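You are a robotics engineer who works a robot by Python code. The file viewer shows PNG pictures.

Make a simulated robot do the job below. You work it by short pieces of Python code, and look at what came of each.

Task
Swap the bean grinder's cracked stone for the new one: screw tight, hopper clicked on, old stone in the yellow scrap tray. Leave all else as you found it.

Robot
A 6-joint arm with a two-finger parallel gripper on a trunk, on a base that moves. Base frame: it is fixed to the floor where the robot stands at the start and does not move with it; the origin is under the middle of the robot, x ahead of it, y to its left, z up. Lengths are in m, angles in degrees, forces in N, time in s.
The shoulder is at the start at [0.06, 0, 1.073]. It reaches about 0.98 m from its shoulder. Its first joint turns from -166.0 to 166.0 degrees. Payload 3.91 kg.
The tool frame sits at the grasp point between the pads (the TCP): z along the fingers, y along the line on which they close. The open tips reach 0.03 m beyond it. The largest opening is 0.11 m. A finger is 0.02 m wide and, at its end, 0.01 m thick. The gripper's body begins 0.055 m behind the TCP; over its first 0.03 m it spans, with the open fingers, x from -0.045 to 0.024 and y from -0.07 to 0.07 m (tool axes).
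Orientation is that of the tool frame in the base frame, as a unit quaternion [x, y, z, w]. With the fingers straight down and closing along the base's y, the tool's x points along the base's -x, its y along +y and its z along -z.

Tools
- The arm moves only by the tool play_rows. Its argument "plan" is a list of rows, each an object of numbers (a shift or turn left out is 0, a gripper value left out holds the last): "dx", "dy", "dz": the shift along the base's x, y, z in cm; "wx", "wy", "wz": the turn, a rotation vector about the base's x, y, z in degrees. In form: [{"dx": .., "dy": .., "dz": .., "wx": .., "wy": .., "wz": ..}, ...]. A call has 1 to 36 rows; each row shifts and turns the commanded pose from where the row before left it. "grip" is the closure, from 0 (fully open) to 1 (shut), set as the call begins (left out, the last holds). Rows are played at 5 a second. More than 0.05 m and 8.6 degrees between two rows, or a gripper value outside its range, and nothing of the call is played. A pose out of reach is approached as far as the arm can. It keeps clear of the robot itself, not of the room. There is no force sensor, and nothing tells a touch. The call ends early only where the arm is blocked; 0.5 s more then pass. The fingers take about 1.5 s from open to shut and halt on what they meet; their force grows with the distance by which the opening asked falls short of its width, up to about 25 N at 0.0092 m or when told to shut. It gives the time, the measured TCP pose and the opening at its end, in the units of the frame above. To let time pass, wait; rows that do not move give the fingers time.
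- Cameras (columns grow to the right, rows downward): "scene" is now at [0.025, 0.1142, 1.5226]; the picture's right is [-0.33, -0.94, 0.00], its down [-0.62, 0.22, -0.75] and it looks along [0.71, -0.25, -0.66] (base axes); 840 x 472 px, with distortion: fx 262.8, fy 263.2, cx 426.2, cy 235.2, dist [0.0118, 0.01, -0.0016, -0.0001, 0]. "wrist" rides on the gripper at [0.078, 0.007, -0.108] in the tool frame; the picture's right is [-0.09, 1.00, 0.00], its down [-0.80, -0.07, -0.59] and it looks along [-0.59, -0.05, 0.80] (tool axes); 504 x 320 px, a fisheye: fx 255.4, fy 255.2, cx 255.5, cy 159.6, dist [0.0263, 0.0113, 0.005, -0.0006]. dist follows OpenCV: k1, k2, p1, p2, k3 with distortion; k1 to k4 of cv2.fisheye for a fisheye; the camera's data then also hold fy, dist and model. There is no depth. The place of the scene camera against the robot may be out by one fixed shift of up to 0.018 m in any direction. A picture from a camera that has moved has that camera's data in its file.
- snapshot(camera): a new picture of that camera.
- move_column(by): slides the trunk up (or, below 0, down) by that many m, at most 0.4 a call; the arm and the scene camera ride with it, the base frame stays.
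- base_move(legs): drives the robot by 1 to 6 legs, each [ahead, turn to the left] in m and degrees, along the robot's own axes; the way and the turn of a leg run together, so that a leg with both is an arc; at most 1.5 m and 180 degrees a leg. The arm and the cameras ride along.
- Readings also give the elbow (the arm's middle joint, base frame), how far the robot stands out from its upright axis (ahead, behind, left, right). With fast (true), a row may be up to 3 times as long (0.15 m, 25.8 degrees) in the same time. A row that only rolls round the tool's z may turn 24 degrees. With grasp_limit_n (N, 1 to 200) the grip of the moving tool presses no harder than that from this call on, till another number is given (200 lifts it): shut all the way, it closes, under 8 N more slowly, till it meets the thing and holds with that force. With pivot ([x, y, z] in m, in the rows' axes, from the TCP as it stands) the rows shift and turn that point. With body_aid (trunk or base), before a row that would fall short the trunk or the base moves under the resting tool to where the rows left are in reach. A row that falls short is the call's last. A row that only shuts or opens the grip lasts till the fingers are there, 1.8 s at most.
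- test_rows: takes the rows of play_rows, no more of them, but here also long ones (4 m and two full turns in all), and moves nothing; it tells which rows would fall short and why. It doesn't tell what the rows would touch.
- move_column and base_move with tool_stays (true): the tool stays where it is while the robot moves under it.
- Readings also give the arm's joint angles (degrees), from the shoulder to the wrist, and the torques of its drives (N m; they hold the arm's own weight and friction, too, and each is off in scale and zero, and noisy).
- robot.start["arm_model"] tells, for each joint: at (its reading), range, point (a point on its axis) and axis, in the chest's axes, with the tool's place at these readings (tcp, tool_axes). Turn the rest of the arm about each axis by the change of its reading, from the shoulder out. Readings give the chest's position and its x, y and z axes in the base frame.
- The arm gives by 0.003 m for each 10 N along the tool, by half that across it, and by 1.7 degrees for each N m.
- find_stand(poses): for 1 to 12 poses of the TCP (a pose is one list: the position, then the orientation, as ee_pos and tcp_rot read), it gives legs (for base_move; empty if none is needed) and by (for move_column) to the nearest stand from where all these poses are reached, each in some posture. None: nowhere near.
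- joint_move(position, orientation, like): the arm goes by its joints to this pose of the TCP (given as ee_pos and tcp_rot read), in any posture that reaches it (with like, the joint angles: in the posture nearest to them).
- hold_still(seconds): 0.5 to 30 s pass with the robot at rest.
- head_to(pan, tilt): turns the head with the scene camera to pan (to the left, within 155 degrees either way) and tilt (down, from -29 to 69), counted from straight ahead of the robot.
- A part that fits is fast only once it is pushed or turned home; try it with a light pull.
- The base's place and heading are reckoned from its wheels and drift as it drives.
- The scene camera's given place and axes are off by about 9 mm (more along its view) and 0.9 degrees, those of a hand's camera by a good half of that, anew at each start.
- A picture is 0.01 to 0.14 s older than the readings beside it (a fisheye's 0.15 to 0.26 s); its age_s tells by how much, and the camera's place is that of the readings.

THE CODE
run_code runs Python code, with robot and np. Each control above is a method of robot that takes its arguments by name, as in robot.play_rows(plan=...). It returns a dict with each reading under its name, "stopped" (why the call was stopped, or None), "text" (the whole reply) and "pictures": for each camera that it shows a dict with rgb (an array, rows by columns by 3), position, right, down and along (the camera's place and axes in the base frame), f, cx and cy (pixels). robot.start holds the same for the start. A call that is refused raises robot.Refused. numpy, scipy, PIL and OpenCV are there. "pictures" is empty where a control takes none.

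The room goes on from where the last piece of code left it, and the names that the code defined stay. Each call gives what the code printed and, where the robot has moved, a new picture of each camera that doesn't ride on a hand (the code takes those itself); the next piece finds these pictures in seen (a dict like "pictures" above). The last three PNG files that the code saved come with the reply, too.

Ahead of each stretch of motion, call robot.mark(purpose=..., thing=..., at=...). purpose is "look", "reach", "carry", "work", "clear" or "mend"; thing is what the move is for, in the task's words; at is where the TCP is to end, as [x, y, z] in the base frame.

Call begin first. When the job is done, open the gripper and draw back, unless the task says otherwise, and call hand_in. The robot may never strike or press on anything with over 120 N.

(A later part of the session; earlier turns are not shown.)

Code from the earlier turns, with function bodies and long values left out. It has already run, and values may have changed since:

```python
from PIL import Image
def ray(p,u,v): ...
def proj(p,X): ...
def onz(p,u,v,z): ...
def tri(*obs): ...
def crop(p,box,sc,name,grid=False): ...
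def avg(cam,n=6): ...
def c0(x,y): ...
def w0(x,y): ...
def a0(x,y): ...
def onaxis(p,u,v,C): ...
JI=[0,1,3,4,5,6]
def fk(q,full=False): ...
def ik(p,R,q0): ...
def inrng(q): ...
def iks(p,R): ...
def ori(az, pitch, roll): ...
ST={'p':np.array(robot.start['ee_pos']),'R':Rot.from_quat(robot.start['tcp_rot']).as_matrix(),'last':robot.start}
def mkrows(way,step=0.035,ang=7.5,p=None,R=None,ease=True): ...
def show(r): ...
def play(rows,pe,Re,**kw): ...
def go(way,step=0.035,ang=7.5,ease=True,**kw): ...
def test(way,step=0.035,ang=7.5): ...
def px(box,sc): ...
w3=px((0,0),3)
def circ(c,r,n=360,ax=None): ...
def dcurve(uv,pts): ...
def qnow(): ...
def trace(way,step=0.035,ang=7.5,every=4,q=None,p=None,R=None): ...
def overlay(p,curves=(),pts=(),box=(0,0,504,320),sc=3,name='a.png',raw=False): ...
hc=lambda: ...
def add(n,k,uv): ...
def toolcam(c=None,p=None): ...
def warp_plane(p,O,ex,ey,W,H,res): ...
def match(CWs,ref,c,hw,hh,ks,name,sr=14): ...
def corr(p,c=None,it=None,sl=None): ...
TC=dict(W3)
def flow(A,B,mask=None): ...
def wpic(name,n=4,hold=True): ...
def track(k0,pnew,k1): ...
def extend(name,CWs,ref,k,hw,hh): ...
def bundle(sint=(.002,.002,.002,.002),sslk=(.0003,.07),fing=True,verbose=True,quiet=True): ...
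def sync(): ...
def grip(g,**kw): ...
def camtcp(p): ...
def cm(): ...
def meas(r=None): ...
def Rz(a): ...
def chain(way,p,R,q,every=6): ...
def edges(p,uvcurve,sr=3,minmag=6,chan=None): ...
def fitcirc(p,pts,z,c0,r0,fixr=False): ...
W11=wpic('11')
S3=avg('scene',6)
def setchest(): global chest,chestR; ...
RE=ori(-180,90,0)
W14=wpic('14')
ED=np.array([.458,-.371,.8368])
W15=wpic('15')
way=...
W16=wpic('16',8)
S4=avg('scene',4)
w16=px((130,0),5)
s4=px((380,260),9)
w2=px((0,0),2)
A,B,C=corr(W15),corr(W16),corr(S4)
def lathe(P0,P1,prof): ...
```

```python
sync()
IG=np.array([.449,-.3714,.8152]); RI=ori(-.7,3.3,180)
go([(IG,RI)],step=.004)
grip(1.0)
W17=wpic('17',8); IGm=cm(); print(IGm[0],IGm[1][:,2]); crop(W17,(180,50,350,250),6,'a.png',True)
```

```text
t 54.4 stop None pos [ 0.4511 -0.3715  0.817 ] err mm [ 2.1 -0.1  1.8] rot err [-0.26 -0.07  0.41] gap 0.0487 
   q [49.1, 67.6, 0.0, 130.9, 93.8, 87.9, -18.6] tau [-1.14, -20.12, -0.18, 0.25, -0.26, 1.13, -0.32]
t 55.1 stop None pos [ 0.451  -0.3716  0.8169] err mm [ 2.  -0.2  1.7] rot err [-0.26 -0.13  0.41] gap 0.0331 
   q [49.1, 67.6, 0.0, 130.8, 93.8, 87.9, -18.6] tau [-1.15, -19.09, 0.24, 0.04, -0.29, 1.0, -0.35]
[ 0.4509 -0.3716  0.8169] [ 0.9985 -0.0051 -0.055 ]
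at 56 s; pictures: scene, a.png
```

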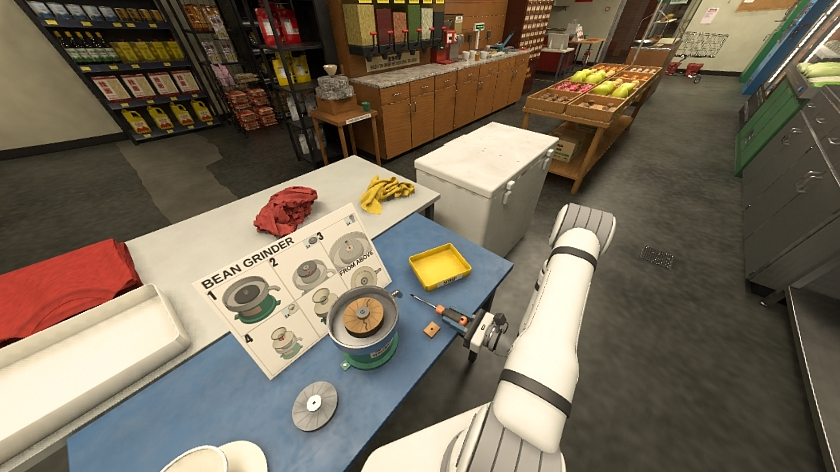

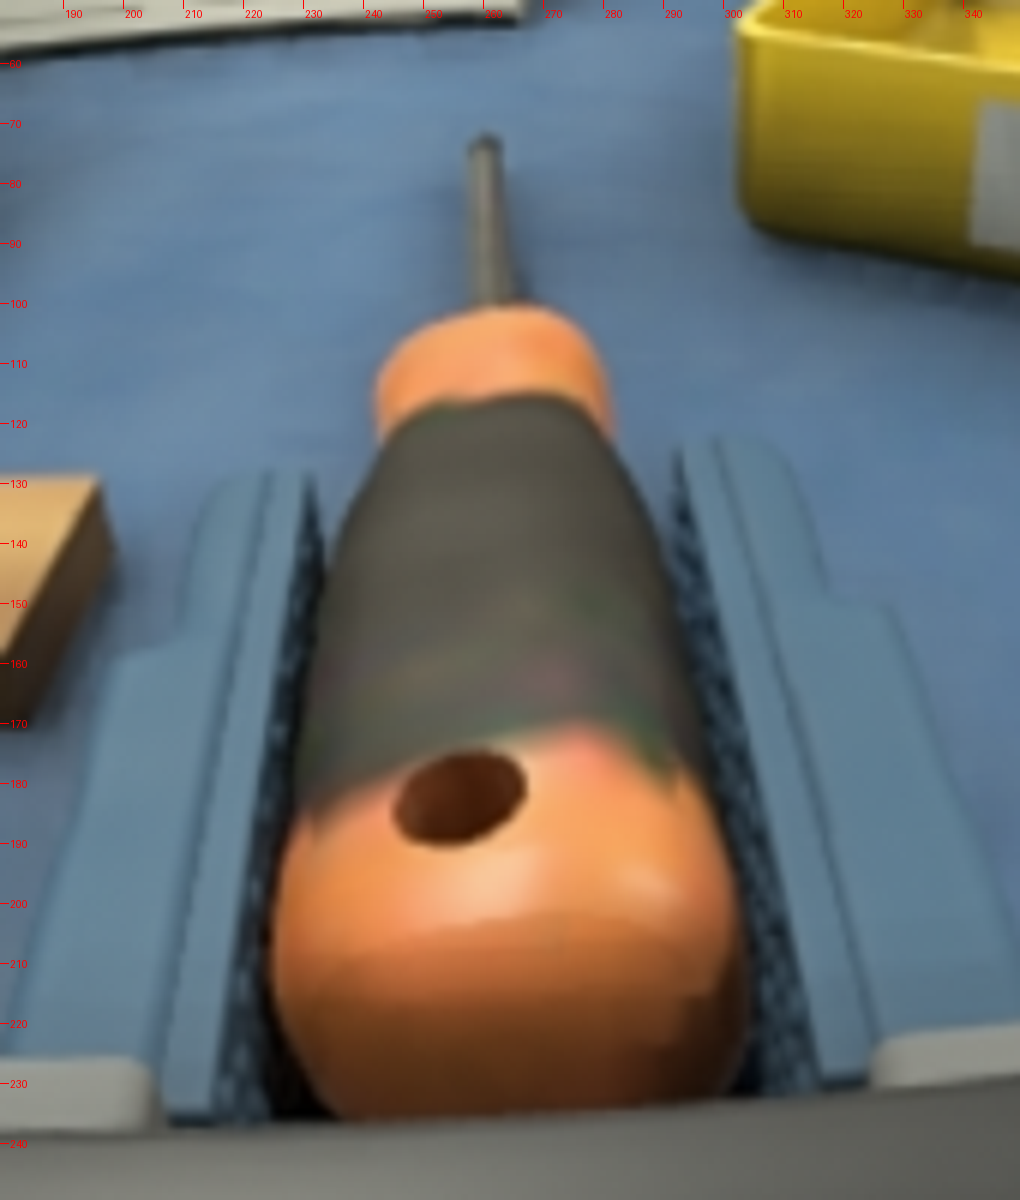

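```python
tc=lambda:corr(TC,None,None,np.zeros(6))
for z in (.165,.168,.171): print(onz(tc(),260.4,71.8,z))
print(IGm[1].T@(np.array([.619,-.3735,.8043])-IGm[0]))
ST['p']=IGm[0]-np.array([.0009,0,.001])
SC=np.array([.6205,-.181,.956])
R1=ori(-172,90,0)
way=[(IGm[0]+[0,0,.025],IGm[1],.02),([.475,-.40,.90],ori(0,15,180)),([.525,-.395,1.02],ori(0,40,180)),([.585,-.30,1.135],ori(3,70,180)),([SC[0],SC[1],1.155],R1)]
trace(way,step=.04,ang=8,every=2); test(way,step=.04,ang=8)
```

```text
[-0.0001  0.001   0.165 ]
[-0.001  0.001  0.168]
[-0.0019  0.001   0.171 ]
[-0.0033  0.001   0.1686]
0 [ 0.45  -0.372  0.825] [ 49.  66. 132.  94.  88. -18.] True 0.0 cam [ 0.347 -0.37   0.909]
2 [ 0.466 -0.39   0.879] [ 46.  53. 136.  98.  80.  -9.] True 0.0 cam [ 0.375 -0.389  0.976]
4 [ 0.495 -0.398  0.948] [ 38.  32. 139.  99.  63.  10.] True 0.0 cam [ 0.43  -0.398  1.064]
6 [ 0.524 -0.395  1.019] [ 29.  15. 136.  85.  45.  40.] True 0.0 cam [ 0.491 -0.395  1.148]
8 [ 0.553 -0.351  1.074] [ 16.   3. 132.  55.  36.  81.] True 0.0 cam [ 0.553 -0.35   1.207]
10 [ 0.582 -0.305  1.129] [  3.  -1. 122.  21.  45. 123.] True 0.0 cam [ 0.614 -0.303  1.258]
12 [ 0.604 -0.236  1.146] [-12.  -1. 117.   6.  56. 145.] True 0.0 cam [ 0.664 -0.229  1.265]
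14 [ 0.62  -0.181  1.155] [-22.   2. 112.  -0.  66. 156.] True 0.0 cam [ 0.698 -0.17   1.263]
15 every row is in reach
at 56 s; pictures: scene
```

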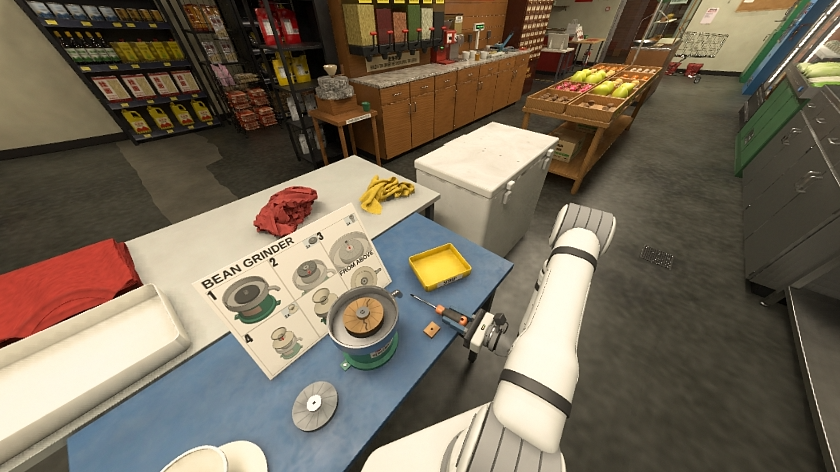

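```python
R1=ori(-180,90,0)
way=[(IGm[0]+[0,0,.025],IGm[1],.02),([.475,-.40,.90],ori(0,15,180)),([.525,-.395,1.02],ori(0,40,180)),([.585,-.30,1.135],ori(0,70,180)),([SC[0],SC[1],1.152],R1)]
robot.mark(purpose='carry',thing='screwdriver to the screw',at=[SC[0],SC[1],1.125])
go(way,step=.035,ang=7)
W18=wpic('18',8); show(ST['last']); S5=avg('scene',6)
crop(W18,(205,10,315,120),10,'a.png',True); crop(S5,(320,230,410,350),10,'b.png',True)
```

```text
t 59.5 stop None pos [ 0.6193 -0.1786  1.1524] err mm [-1.2  2.4  0.4] rot err [-0.01 -0.14  0.22] gap 0.0331 
   q [-22.2, 1.7, 0.0, 112.0, 0.0, 66.1, 163.7] tau [-1.07, -12.13, -0.2, -9.79, 0.1, -0.13, -0.3]
t 60.0 stop None pos [ 0.6197 -0.1799  1.1517] err mm [-0.8  1.1 -0.3] rot err [-0.   -0.12  0.2 ] gap 0.0331 
   q [-22.1, 1.7, 0.0, 112.1, 0.1, 66.0, 163.6] tau [-0.95, -11.6, -0.09, -9.88, 0.08, -0.12, -0.37]
at 60 s; pictures: scene, a.png, b.png
```

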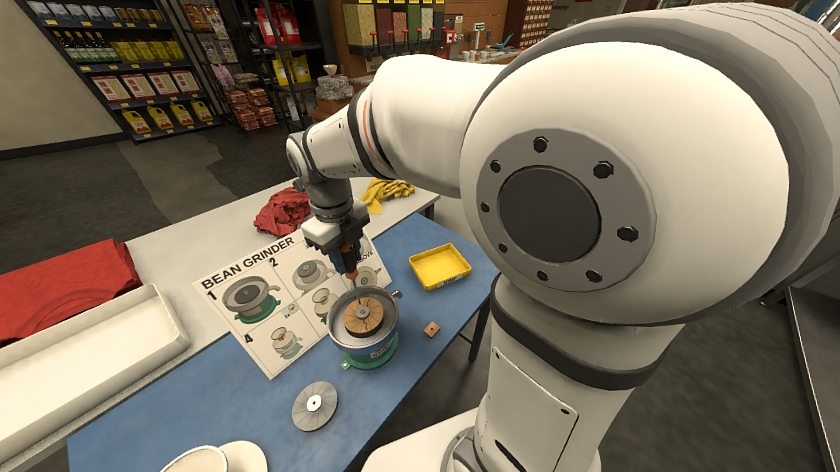

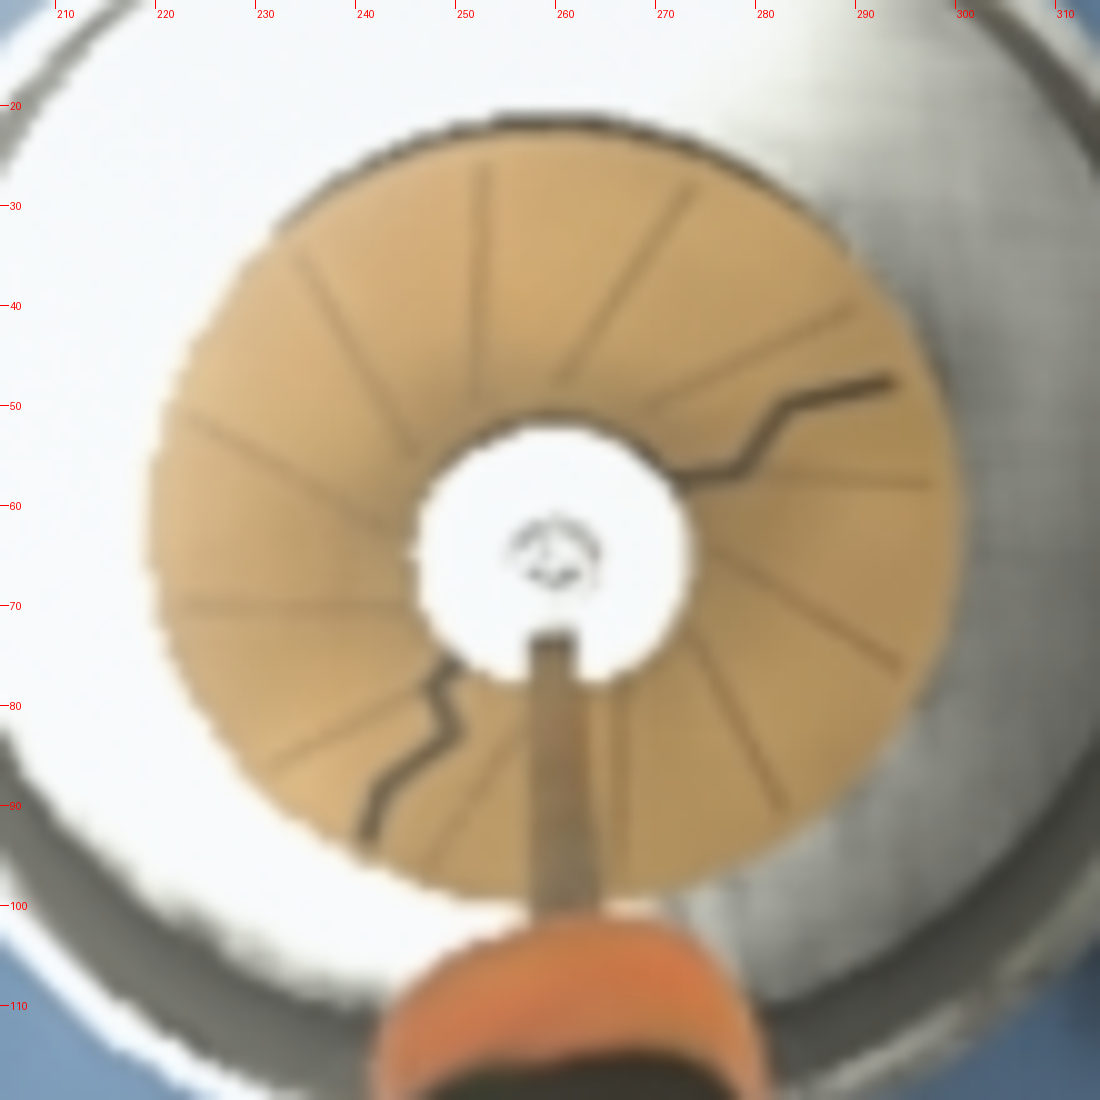

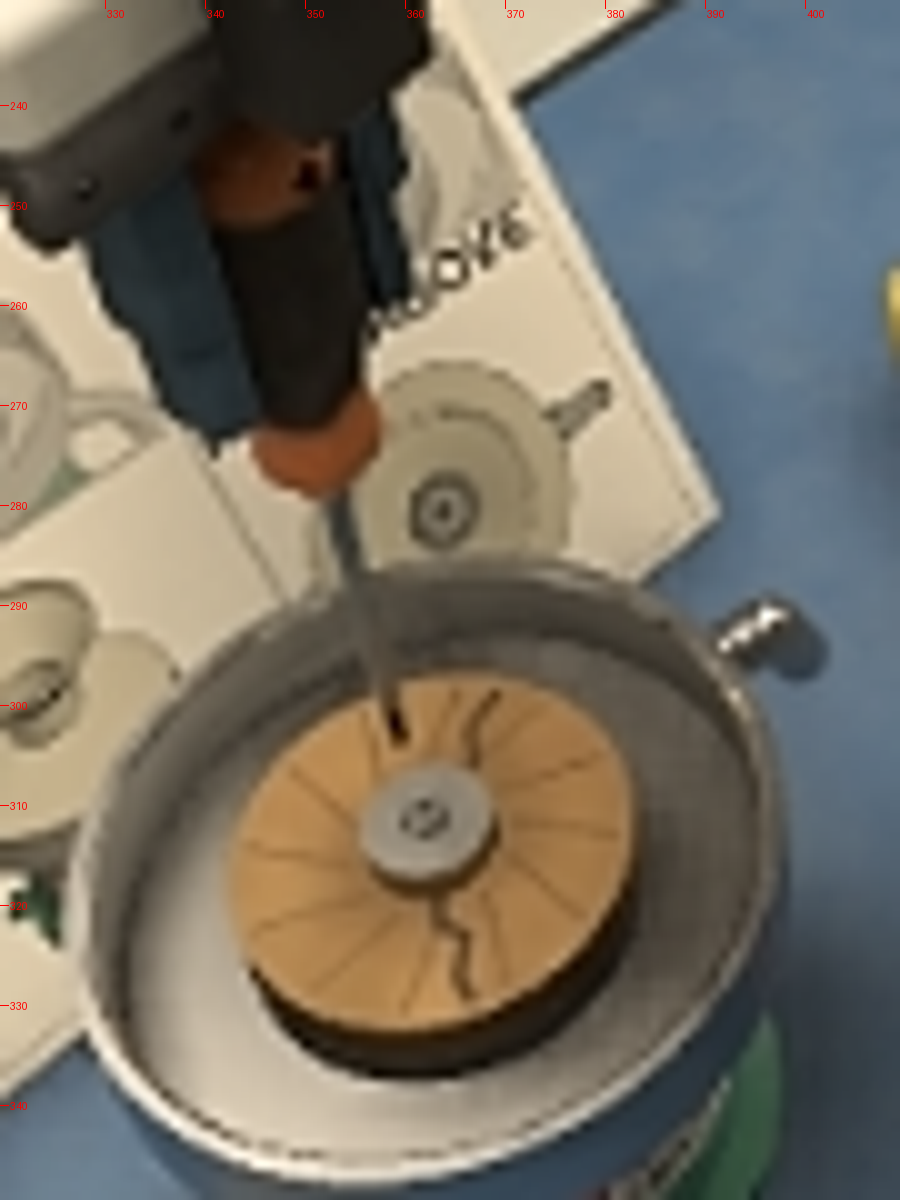

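```python
def ring(p,c,z,r,sr=2.5,n=48,chan=None,minmag=6,skip=None):
    uv=proj(corr(p),circ([c[0],c[1],z],r,n))[:-1]
    e=edges(p,uv,sr,minmag,chan)
    if skip: e=[x for x in e if not skip(*x)]
    return e
def fitring(p,c,z,r,sr=3,fixr=False,**kw):
    x=np.r_[c[:2],r]
    for s in (sr,1.5):
        e=ring(p,x,z,r if fixr else x[2],s,**kw); x,m=fitcirc(p,e,z,x,r if fixr else x[2],fixr)
    return x,round(m,2),len(e)
wz=px((205,10),10); sz=px((320,230),10)
hub=onz(corr(W18),*wz(551,555),.9524); print(hub)
print('hub',fitring(W18,hub,.9524,.016,skip=lambda u,v:abs(u-260)<5 and v>70))
print('stone',fitring(W18,hub,.941,.05,chan=[1,0,-1],skip=lambda u,v:abs(u-260)<22 and v>90))
print('scene hub',fitring(S5,hub,.9524,.016,chan=[1,0,-1]),'stone',fitring(S5,hub,.941,.05,chan=[1,0,-1]))
print('screw w',onz(corr(W18),*wz(553,560),.956),'s',onz(corr(S5),*sz(425,819),.956))
tipw=tri((corr(W18),*wz(552,632)),(corr(S5),*sz(401,746))); print('tip',tipw,tri((corr(W18),*wz(552,556)),(corr(S5),*sz(425,821))))
pc,Rc=camtcp(W18); print(pc,Rc.T@(tipw[0]-pc))
```

```text
[ 0.6183 -0.1805  0.9524]
hub (array([ 0.6175, -0.1805,  0.0161]), np.float64(0.09), 42)
stone (array([ 0.6177, -0.181 ,  0.0496]), np.float64(0.11), 38)
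scene hub (array([ 0.6212, -0.1812,  0.0167]), np.float64(0.21), 48) stone (array([ 0.6232, -0.1825,  0.0504]), np.float64(0.1), 48)
screw w [ 0.6186 -0.1807  0.956 ] s [ 0.6209 -0.1806  0.956 ]
tip (array([ 0.62  , -0.1797,  0.9894]), [0.0005, 0.0005]) (array([ 0.6196, -0.1802,  0.9572]), [0.0005, 0.0005])
[ 0.6197 -0.1799  1.1517] [-0.0001 -0.0002  0.1623]
at 60 s; pictures: none, as the robot has not moved
```

```python
SC=np.array([.6178,-.1807,.956]); TIP=np.array([-.002,.0004,.165])
robot.mark(purpose='work',thing='screw',at=[SC[0]+.002,SC[1],1.118])
def tipnow(p=None):
    pc,Rc=cm() if p is None else camtcp(p); return pc+Rc@TIP
d=SC+[0,0,.004]-tipnow(W18); print(d)
go([(ST['p']+d,None)],step=.01)
W19=wpic('19',8); show(ST['last']); S6=avg('scene',6); print(tipnow(W19))
def zoom2(W,S,name='a.png'):
    crop(W,(235,45,285,95),14,'_a.png',True); crop(S,(342,288,382,328),18,'_b.png',True)
    A=Image.open('_a.png');B=Image.open('_b.png'); im=Image.new('RGB',(A.width+B.width,720)); im.paste(A,(0,0)); im.paste(B,(A.width,0)); 
    import os; os.remove('_a.png'); os.remove('_b.png'); im.save(name)
zoom2(W19,S6)
print('hub',fitring(W19,SC,.9524,.016,skip=lambda u,v:abs(u-260)<5 and v>70),'stone',fitring(W19,SC,.941,.05,chan=[1,0,-1],skip=lambda u,v:abs(u-260)<24 and v>90))
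```

```text
[-0.0003 -0.0004 -0.0267]
t 61.1 stop None pos [ 0.6207 -0.1817  1.1246] err mm [ 0.5 -0.3 -0.6] rot err [ 0.03 -0.2   0.27] gap 0.0331 
   q [-22.0, 3.3, 0.0, 114.8, 0.1, 61.7, 163.5] tau [-0.73, -11.75, -0.3, -9.54, 0.07, -0.07, -0.31]
t 61.6 stop None pos [ 0.6207 -0.1817  1.1249] err mm [ 0.5 -0.3 -0.4] rot err [ 0.02 -0.23  0.27] gap 0.0331 
   q [-22.0, 3.2, 0.0, 114.8, 0.1, 61.7, 163.5] tau [-1.22, -12.08, 0.04, -10.14, 0.04, -0.01, -0.33]
[ 0.6194 -0.1821  0.9599]
hub (array([ 0.6179, -0.181 ,  0.0161]), np.float64(0.1), 43) stone (array([ 0.618 , -0.1815,  0.0497]), np.float64(0.14), 38)
at 62 s; pictures: scene, a.png
```

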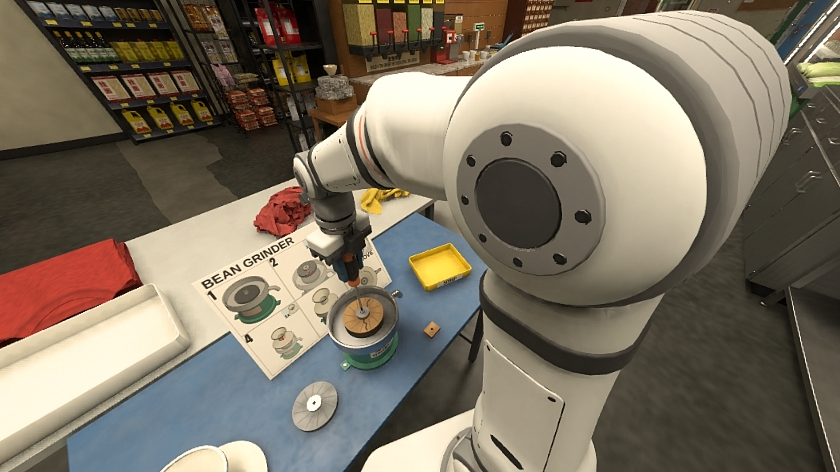

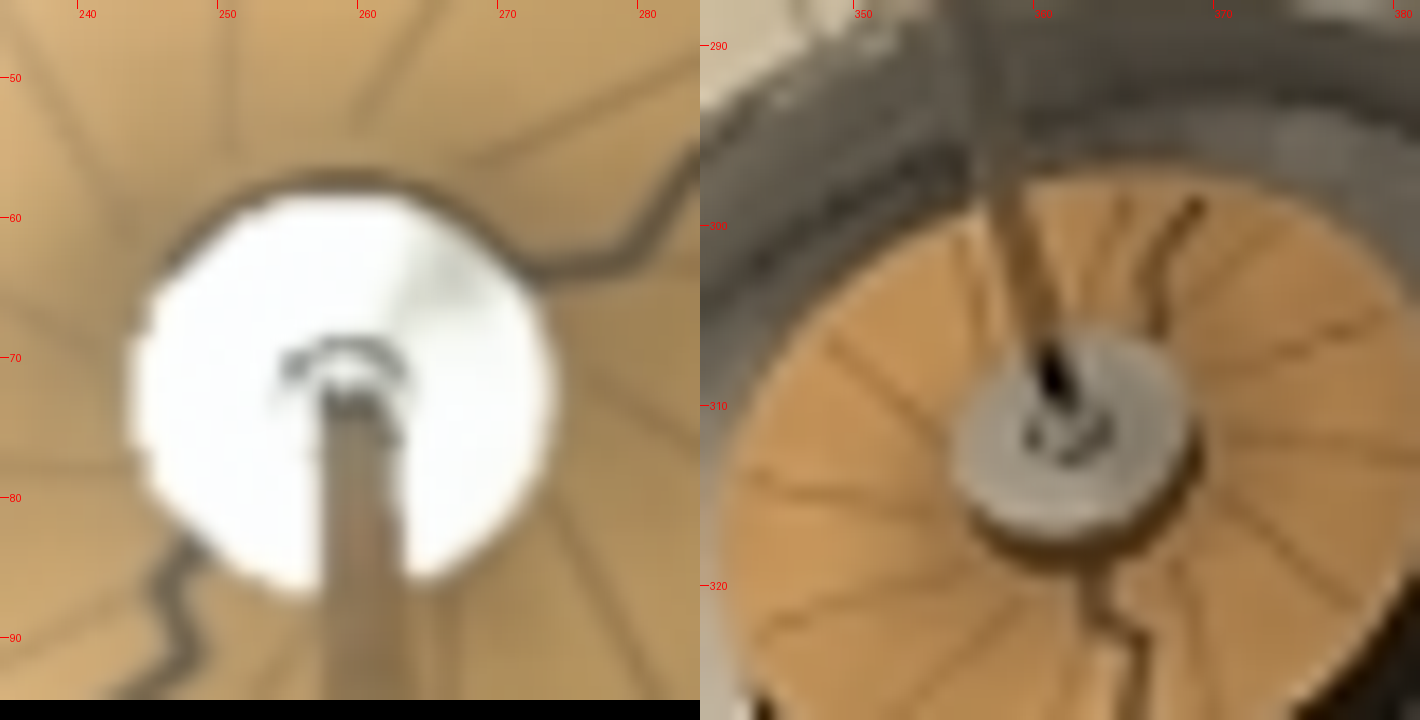

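```python
SC=np.array([.618,-.1811,.956])
def tq(n=1):
    return np.array(ST['last']['joint torques'])[JI]
def state(tag=''):
    pc,Rc=cm(); print(tag,'tip-SC mm',((pc+Rc@TIP-SC)*1000).round(1),'z-cmd',round((pc[2]-ST['p'][2])*1000,1),'tau',tq(),'j6',qnow()[5])
import io,contextlib
def quiet(f,*a,**k):
    b=io.StringIO()
    with contextlib.redirect_stdout(b): r=f(*a,**k)
    if r.get('stopped'): print(b.getvalue())
    return r
quiet(go,[(ST['p']+[-.0013,.001,-.003],None)]); state()
for i in range(4):
    quiet(go,[(ST['p']+[0,0,-.002],None)]); state()
    if tq()[2]>-8.3: break
W20=wpic('20',8); state(); S7=avg('scene',6); zoom2(W20,S7)
```

```text
tip-SC mm [-0.3  0.3  1.1] z-cmd -0.2 tau [ -1.37 -12.34  -9.67   0.    -0.05  -0.25] j6 163.4
 tip-SC mm [-0.6 -0.4  1.3] z-cmd 2.0 tau [-0.98 -9.3  -8.45  0.21 -0.07 -0.35] j6 163.7
 tip-SC mm [-0.6 -0.4  1.2] z-cmd 3.9 tau [-1.2  -7.93 -6.83  0.19 -0.3  -0.36] j6 163.6
 tip-SC mm [-0.6 -0.4  1.2] z-cmd 4.0 tau [-1.18 -8.54 -6.92  0.11 -0.24 -0.39] j6 163.6
at 63 s; pictures: scene, a.png
```

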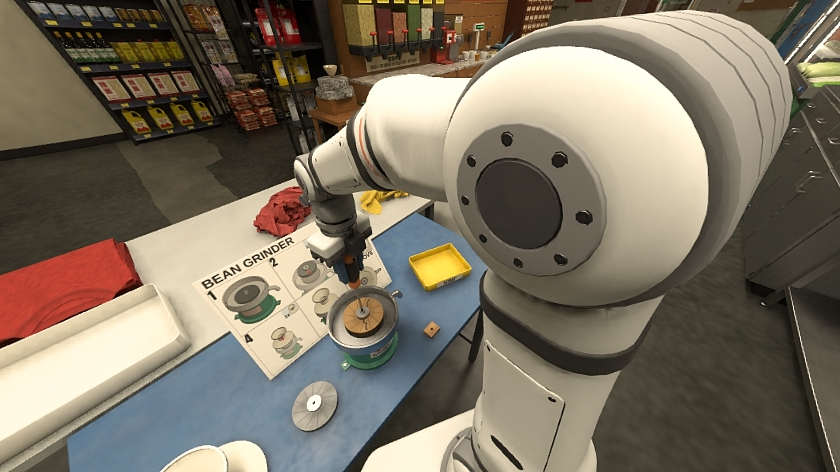

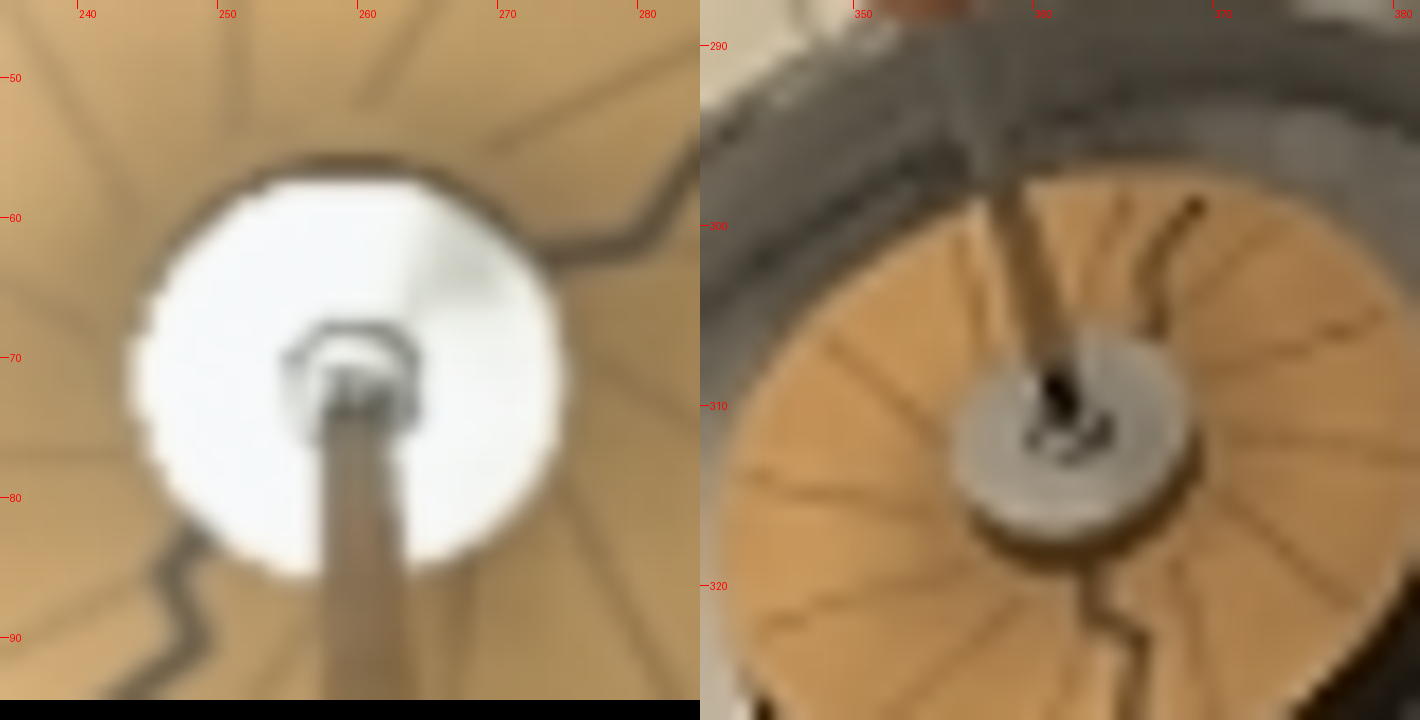

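```python
def spin(deg,per=20,dz=0,dxy=(0,0),**kw):
    n=int(np.ceil(abs(deg)/per)); pv=ST['R']@np.r_[TIP[:2],0]; pv[2]=0
    rows=[dict(wz=deg/n,dz=dz*100/n,dx=dxy[0]*100/n,dy=dxy[1]*100/n) for i in range(n)]
    pe=ST['p']+pv-Rz(deg)@pv+[dxy[0],dxy[1],dz]; Re=Rz(deg)@ST['R']
    return play(rows,pe,Re,pivot=pv.tolist(),**kw)
spin(90,per=8.2)
W21=wpic('21',8); state(); S8=avg('scene',6); zoom2(W21,S8)
skh=lambda u,v:abs(u-260)<5 and v>70; sks=lambda u,v:abs(u-260)<24 and v>90
print('hub',fitring(W21,SC,.9524,.016,skip=skh),'stone',fitring(W21,SC,.941,.05,chan=[1,0,-1],skip=sks))
```

```text
t 66.1 stop None pos [ 0.616  -0.1793  1.1212] err mm [-0.5 -0.5  3. ] rot err [ 0.27 -0.18  0.09] gap 0.0331 
   q [-22.0, 3.0, 0.0, 115.7, 0.4, 61.1, 73.5] tau [-1.18, -9.82, 0.09, -7.24, -0.05, 0.12, -0.41]
 tip-SC mm [ 0.7 -1.2 -1.1] z-cmd 1.6 tau [-0.62 -9.43 -7.56  0.07  0.24 -0.36] j6 74.0
hub (array([ 0.6187, -0.1816,  0.0158]), np.float64(0.1), 42) stone (array([ 0.6187, -0.1818,  0.0498]), np.float64(0.13), 38)
at 67 s; pictures: scene, a.png
```

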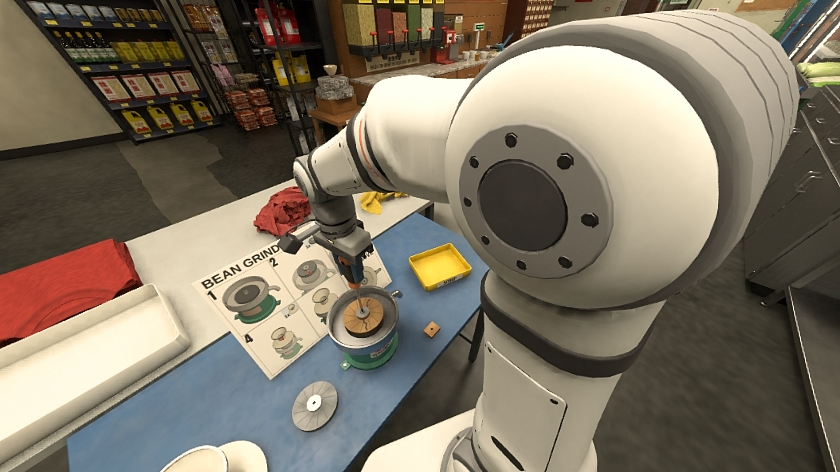

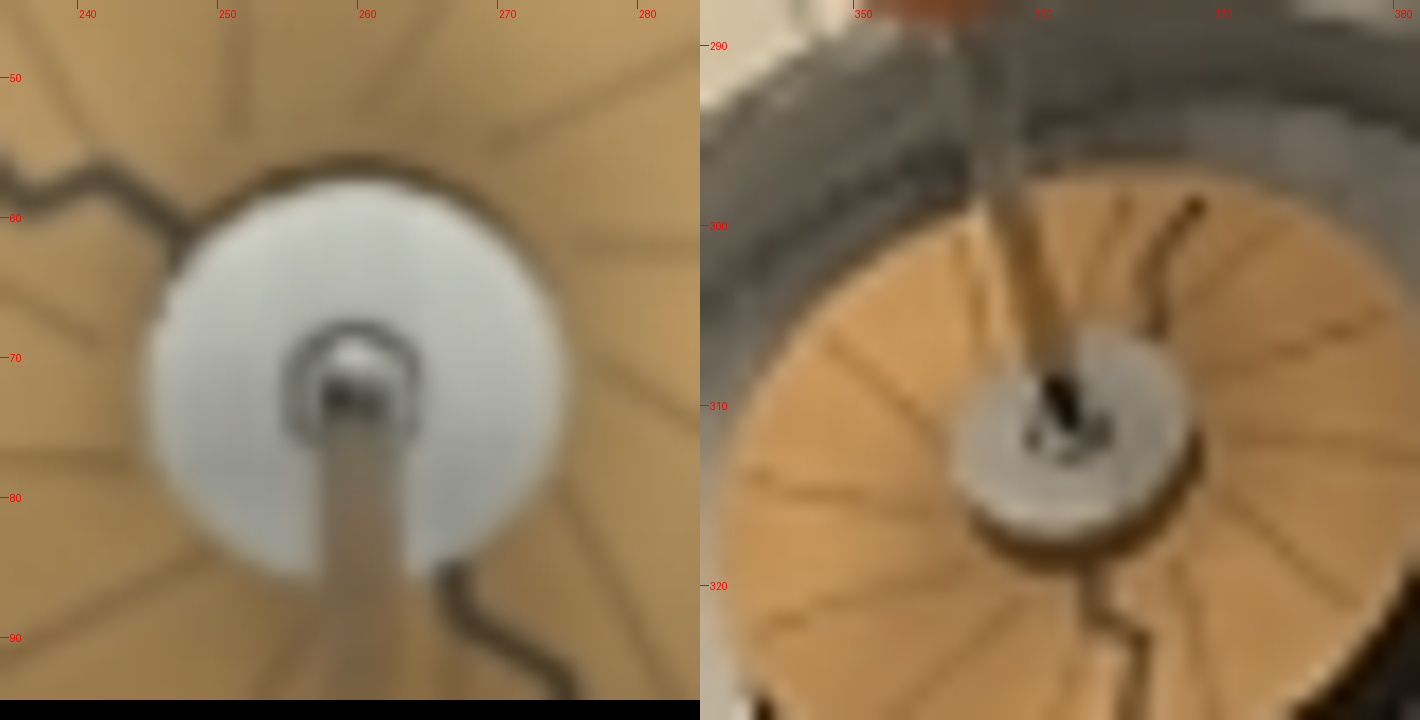

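```python
spin(238,per=16)
W22=wpic('22',8); state(); S9=avg('scene',6); zoom2(W22,S9)
print('hub',fitring(W22,SC,.9524,.016,skip=skh),'stone',fitring(W22,SC,.941,.05,chan=[1,0,-1],skip=sks))
```

```text
t 69.9 stop None pos [ 0.6197 -0.1816  1.1222] err mm [ 0.9 -0.1  3.9] rot err [-0.12  0.06  0.15] gap 0.0328 
   q [-22.0, 3.4, 0.0, 115.2, 0.0, 61.4, -164.3] tau [-0.65, -9.05, 0.49, -6.83, 0.12, -0.28, -0.37]
 tip-SC mm [-0.4 -0.1  1.2] z-cmd 3.9 tau [-1.06 -8.28 -7.02  0.01 -0.18 -0.31] j6 -164.5
hub (array([ 0.6178, -0.1812,  0.0163]), np.float64(0.08), 43) stone (array([ 0.6179, -0.1815,  0.0498]), np.float64(0.1), 39)
at 70 s; pictures: scene, a.png
```

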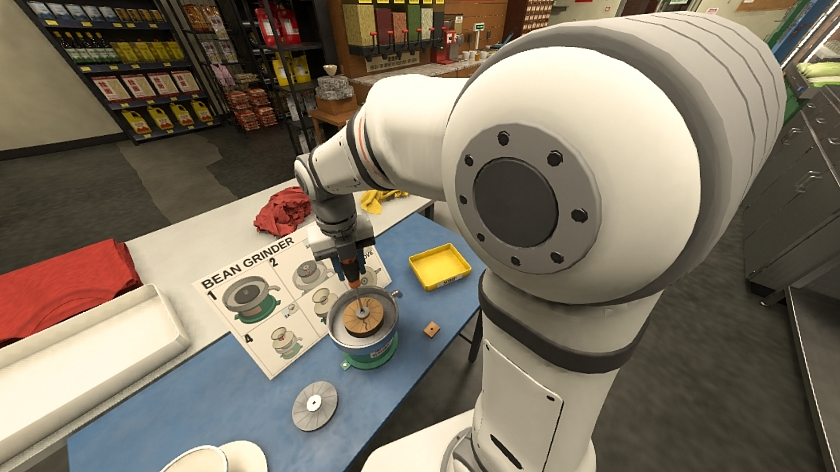

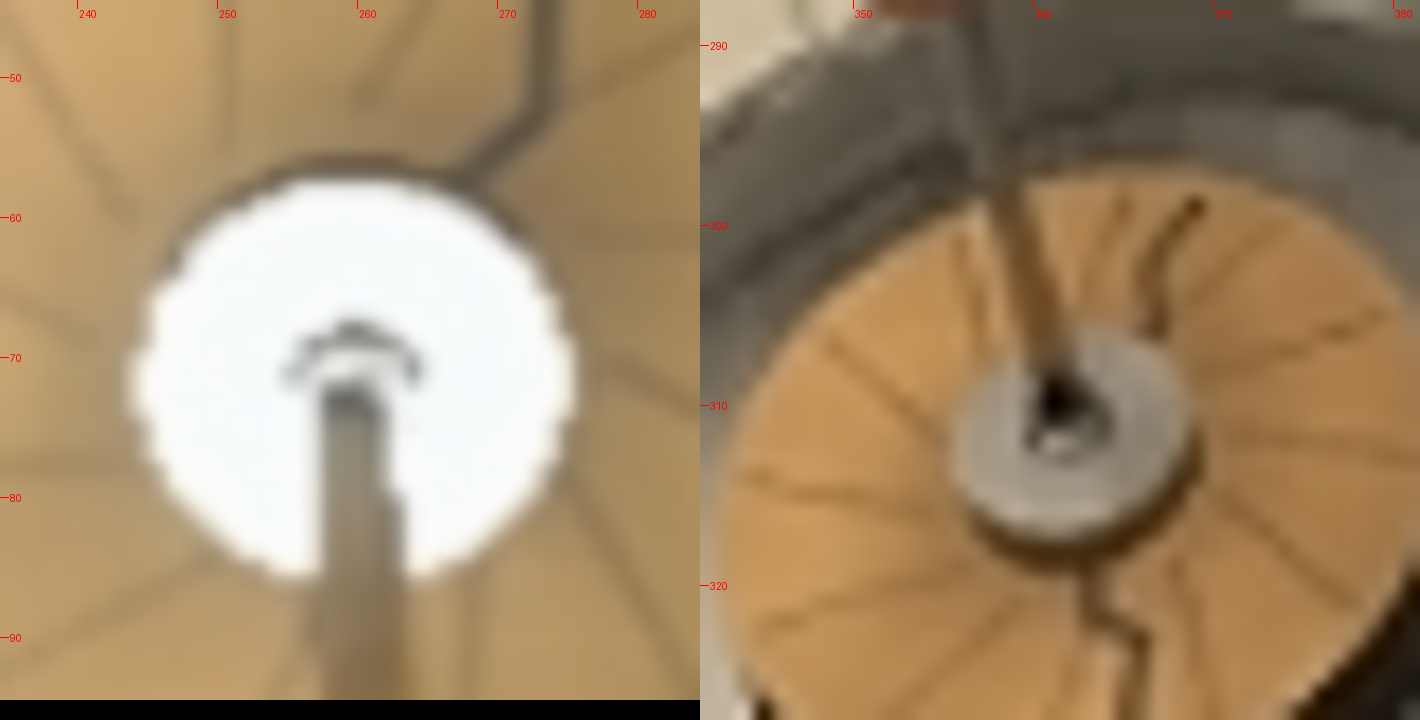

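```python
quiet(go,[(ST['p']+[0,0,.014],None)],step=.005); 
W23=wpic('23',8); state(); S10=avg('scene',12)
def strip(ps,box,sc,name):
    ims=[Image.fromarray(p['rgb']).crop(box).resize(((box[2]-box[0])*sc,(box[3]-box[1])*sc),Image.BICUBIC) for p in ps]
    im=Image.new('RGB',(sum(i.width for i in ims),ims[0].height))
    for k,i in enumerate(ims): im.paste(i,(k*i.width,0))
    im.save(name)
strip([S3,S5,S9,S10],(352,298,372,322),18,'a.png'); strip([W18,W19,W23],(243,50,277,90),14,'b.png')
```

```text
tip-SC mm [-0.4  0.9 10.9] z-cmd -0.4 tau [ -1.01 -11.62  -9.71   0.05  -0.07  -0.32] j6 -164.4
at 72 s; pictures: scene, a.png, b.png
```

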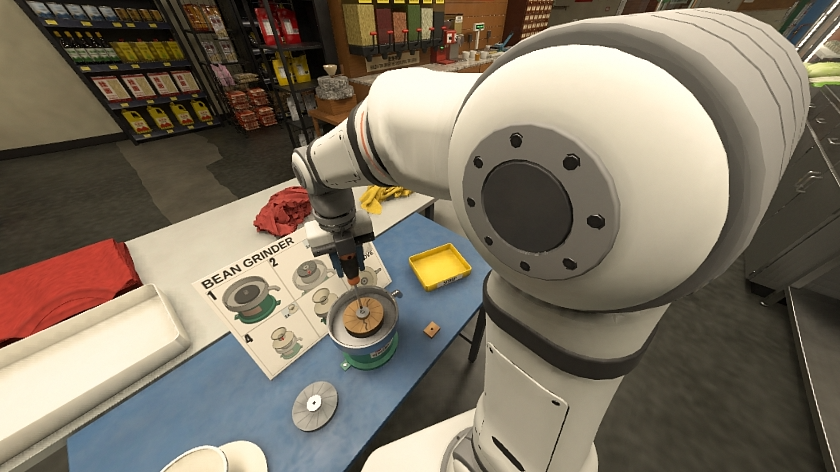

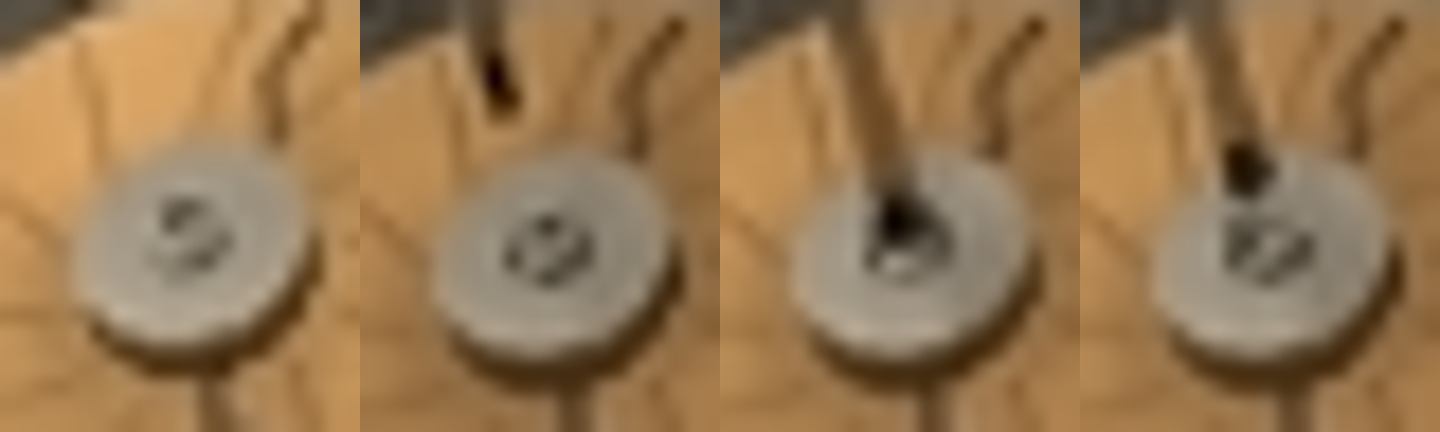

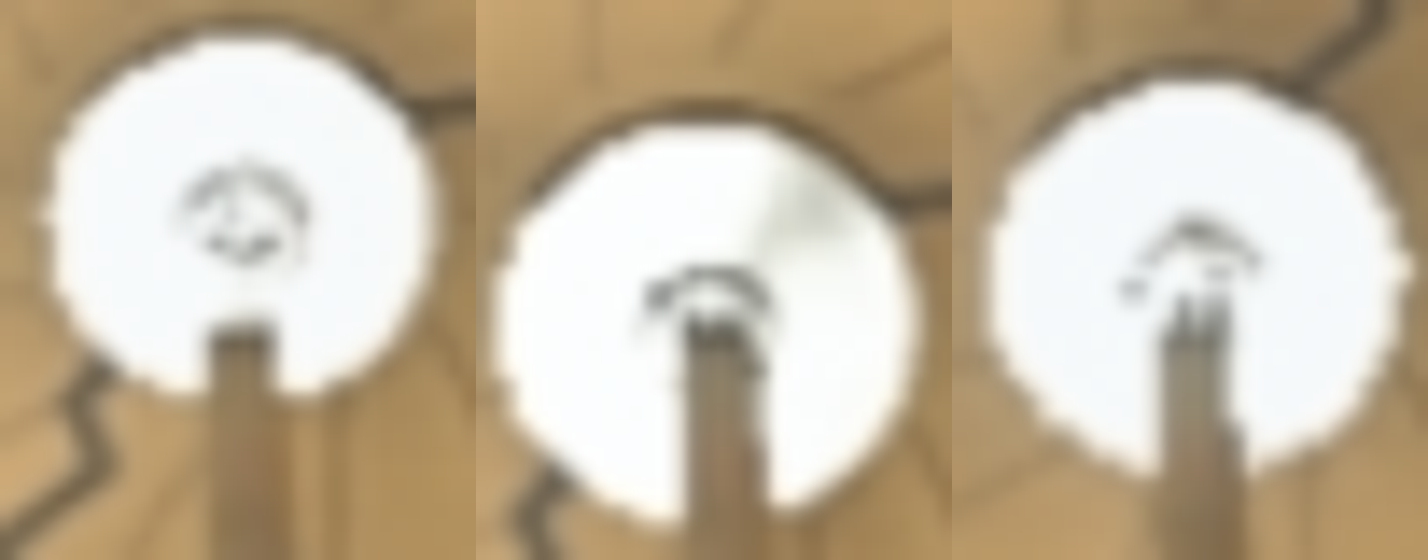

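```python
def state(tag=''):
    pc,Rc=cm(); pf,Rf=fk(qnow()); t=tq()
    print(tag,'tip cam',((pc+Rc@TIP-SC)*1000).round(1),'fk',((pf+Rf@TIP-SC)*1000).round(1),'cmd',((ST['p']+ST['R']@TIP-SC)*1000).round(1),'F~',round((t[2]+9.8)/.38,1),round((t[1]+11.9)/.41,1),'t6',t[5],'j6',qnow()[5],'gap',ST['last']['finger_gap'])
state('up')
quiet(spin,-270,per=23); state('back')
quiet(go,[(ST['p']+[0,0,-.009],None)],step=.004); state()
quiet(go,[(ST['p']+[0,0,-.002],None)]); state()
quiet(go,[(ST['p']+[0,0,-.002],None)]); state()
W24=wpic('24',4); state(); S11=avg('scene',6); zoom2(W24,S11)
```

```text
up tip cam [-0.4  0.9 10.9] fk [-0.9  0.  13. ] cmd [-1.1  0.3 11.3] F~ 0.2 0.7 t6 -0.32 j6 -164.4 gap 0.0327
back tip cam [-1.7 -0.2 10.7] fk [-3.3  0.  12.6] cmd [-1.1  0.3 11.3] F~ -0.4 1.9 t6 -0.3 j6 105.5 gap 0.0327
 tip cam [-1.3  1.   2.4] fk [-3.2  0.7  4.9] cmd [-1.1  0.3  2.3] F~ 4.0 4.1 t6 -0.29 j6 105.6 gap 0.0327
 tip cam [-1.2  1.   2.4] fk [-2.6  0.6  4.9] cmd [-1.1  0.3  0.3] F~ 5.9 8.5 t6 -0.24 j6 105.6 gap 0.0327
 tip cam [-1.3  1.   2.4] fk [-2.3 -0.1  4.2] cmd [-1.1  0.3 -1.7] F~ 12.5 15.3 t6 -0.25 j6 105.7 gap 0.0327
 tip cam [-1.3  1.   2.4] fk [-2.9  0.1  4.2] cmd [-1.1  0.3 -1.7] F~ 11.1 13.9 t6 -0.35 j6 105.7 gap 0.0327
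at 78 s; pictures: scene, a.png
```

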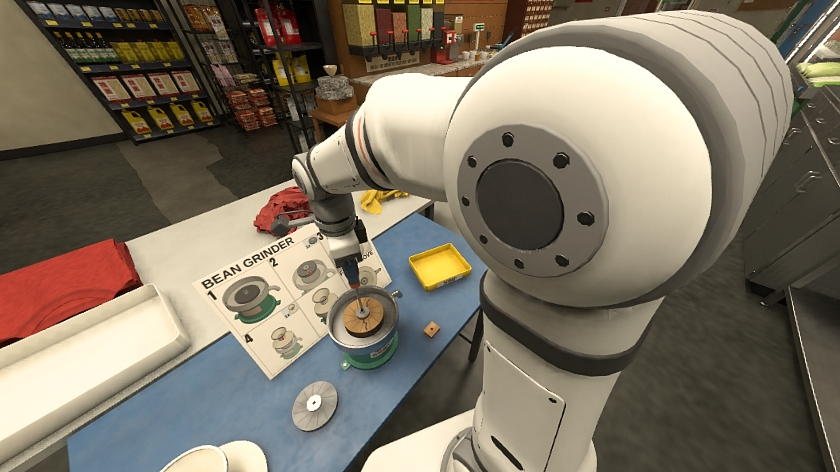

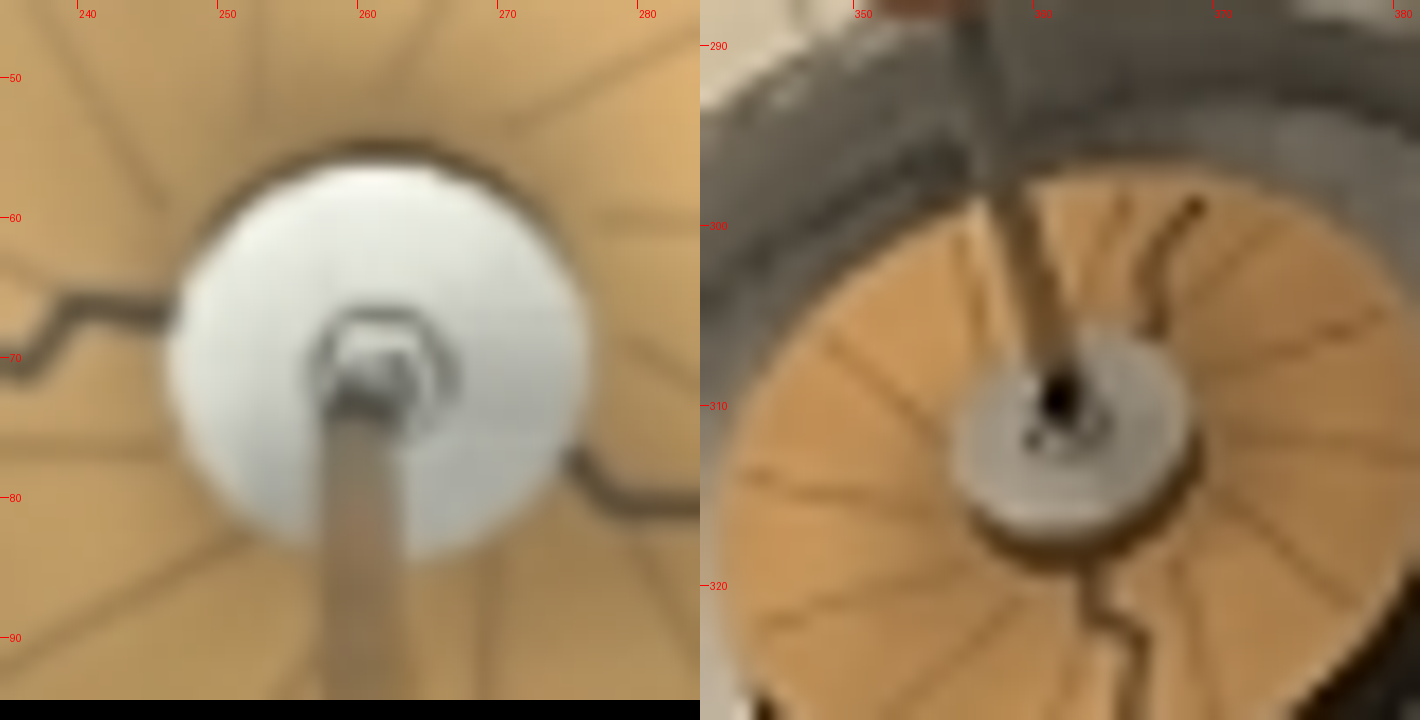

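```python
def hubfit(W,zh=.9524):
    h,m,n=fitring(W,SC,zh,.016,skip=skh); pc,Rc=camtcp(W)
    X=np.array([h[0],h[1],SC[2]]); return X,Rc.T@(X-pc),h[2]
for n,W in [('19',W19),('20',W20),('21',W21),('22',W22),('23',W23),('24',W24)]:
    print(n,*hubfit(W))
```

```text
19 [ 0.6179 -0.181   0.956 ] [-0.0035 -0.0007  0.1689] 0.01612747147606554
20 [ 0.6178 -0.1811  0.956 ] [-0.0016  0.      0.1662] 0.016176527621674215
21 [ 0.6187 -0.1816  0.956 ] [-0.0013  0.0004  0.1639] 0.015828016696806262
22 [ 0.6178 -0.1812  0.956 ] [-0.0019  0.0003  0.1662] 0.016287771314131432
23 [ 0.6175 -0.1804  0.956 ] [-0.002   0.0006  0.1759] 0.016203892580488398
24 [ 0.6189 -0.1802  0.956 ] [-0.0009  0.0023  0.1674] 0.015926496490491136
at 78 s; pictures: none, as the robot has not moved
```

```python
SEAT=np.array([-.0016,.0003])
def offs(W):
    X,t,r=hubfit(W); pc,Rc=camtcp(W); d=Rc@np.r_[t[:2]-SEAT,0]; d[2]=0; return d
d=offs(W24); print(d)
robot.mark(purpose='work',thing='screw',at=(ST['p']+d).round(4).tolist())
quiet(go,[(ST['p']+d*.3+[0,0,.0055],None),(ST['p']+d+[0,0,.0055],None),(ST['p']+d+[0,0,.001],None)],step=.004,ease=False); state()
W25=wpic('25',4); state(); print(offs(W25)); S12=avg('scene',6); zoom2(W25,S12)
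```

```text
[ 0.0021 -0.0005  0.    ]
 tip cam [-2.1 -1.   1.6] fk [-1.8  0.2  4.5] cmd [ 1.  -0.1 -0.7] F~ 7.8 9.7 t6 -0.28 j6 105.5 gap 0.0327
 tip cam [ 0.3 -0.4 -0.3] fk [-1.  -0.   2.2] cmd [ 1.  -0.1 -0.7] F~ 5.5 4.8 t6 -0.28 j6 105.5 gap 0.033
[0.0018 0.0003 0.    ]
at 79 s; pictures: scene, a.png
```

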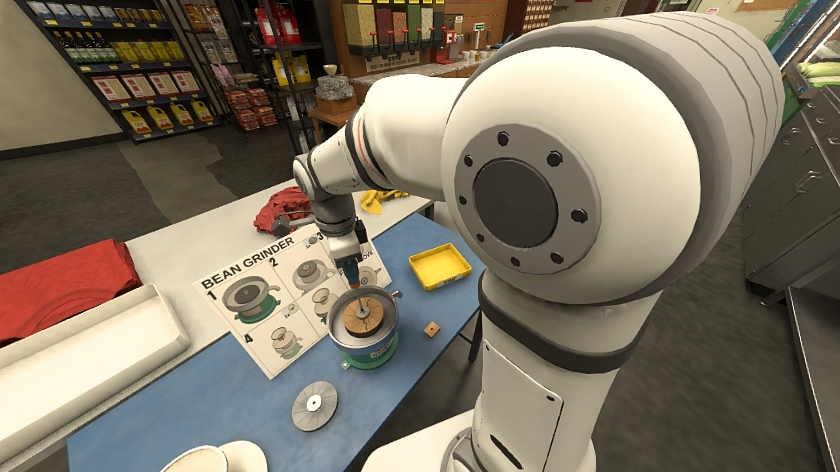

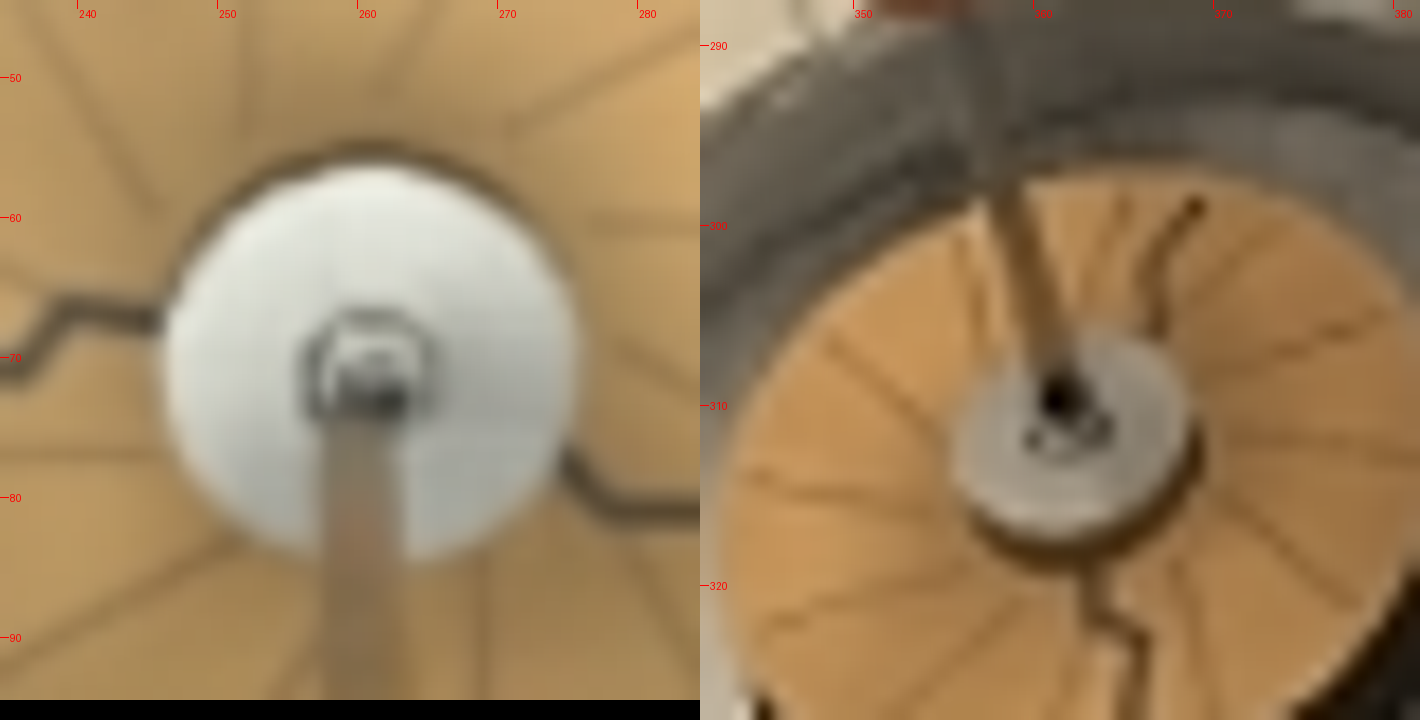

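```python
quiet(spin,270,per=18,dxy=(-.0005,0))
W26=wpic('26',4); state(); print(offs(W26)); S13=avg('scene',8); zoom2(W26,S13)
strip([S8,S9,S12,S13],(352,298,372,322),18,'b.png')
```

```text
tip cam [ 0.2 -0.3  1. ] fk [-1.4  0.5  3.1] cmd [ 0.5 -0.1 -0.7] F~ 4.6 6.0 t6 -0.28 j6 -165.1 gap 0.0328
[-0.0001  0.0001  0.    ]
at 83 s; pictures: scene, a.png, b.png
```

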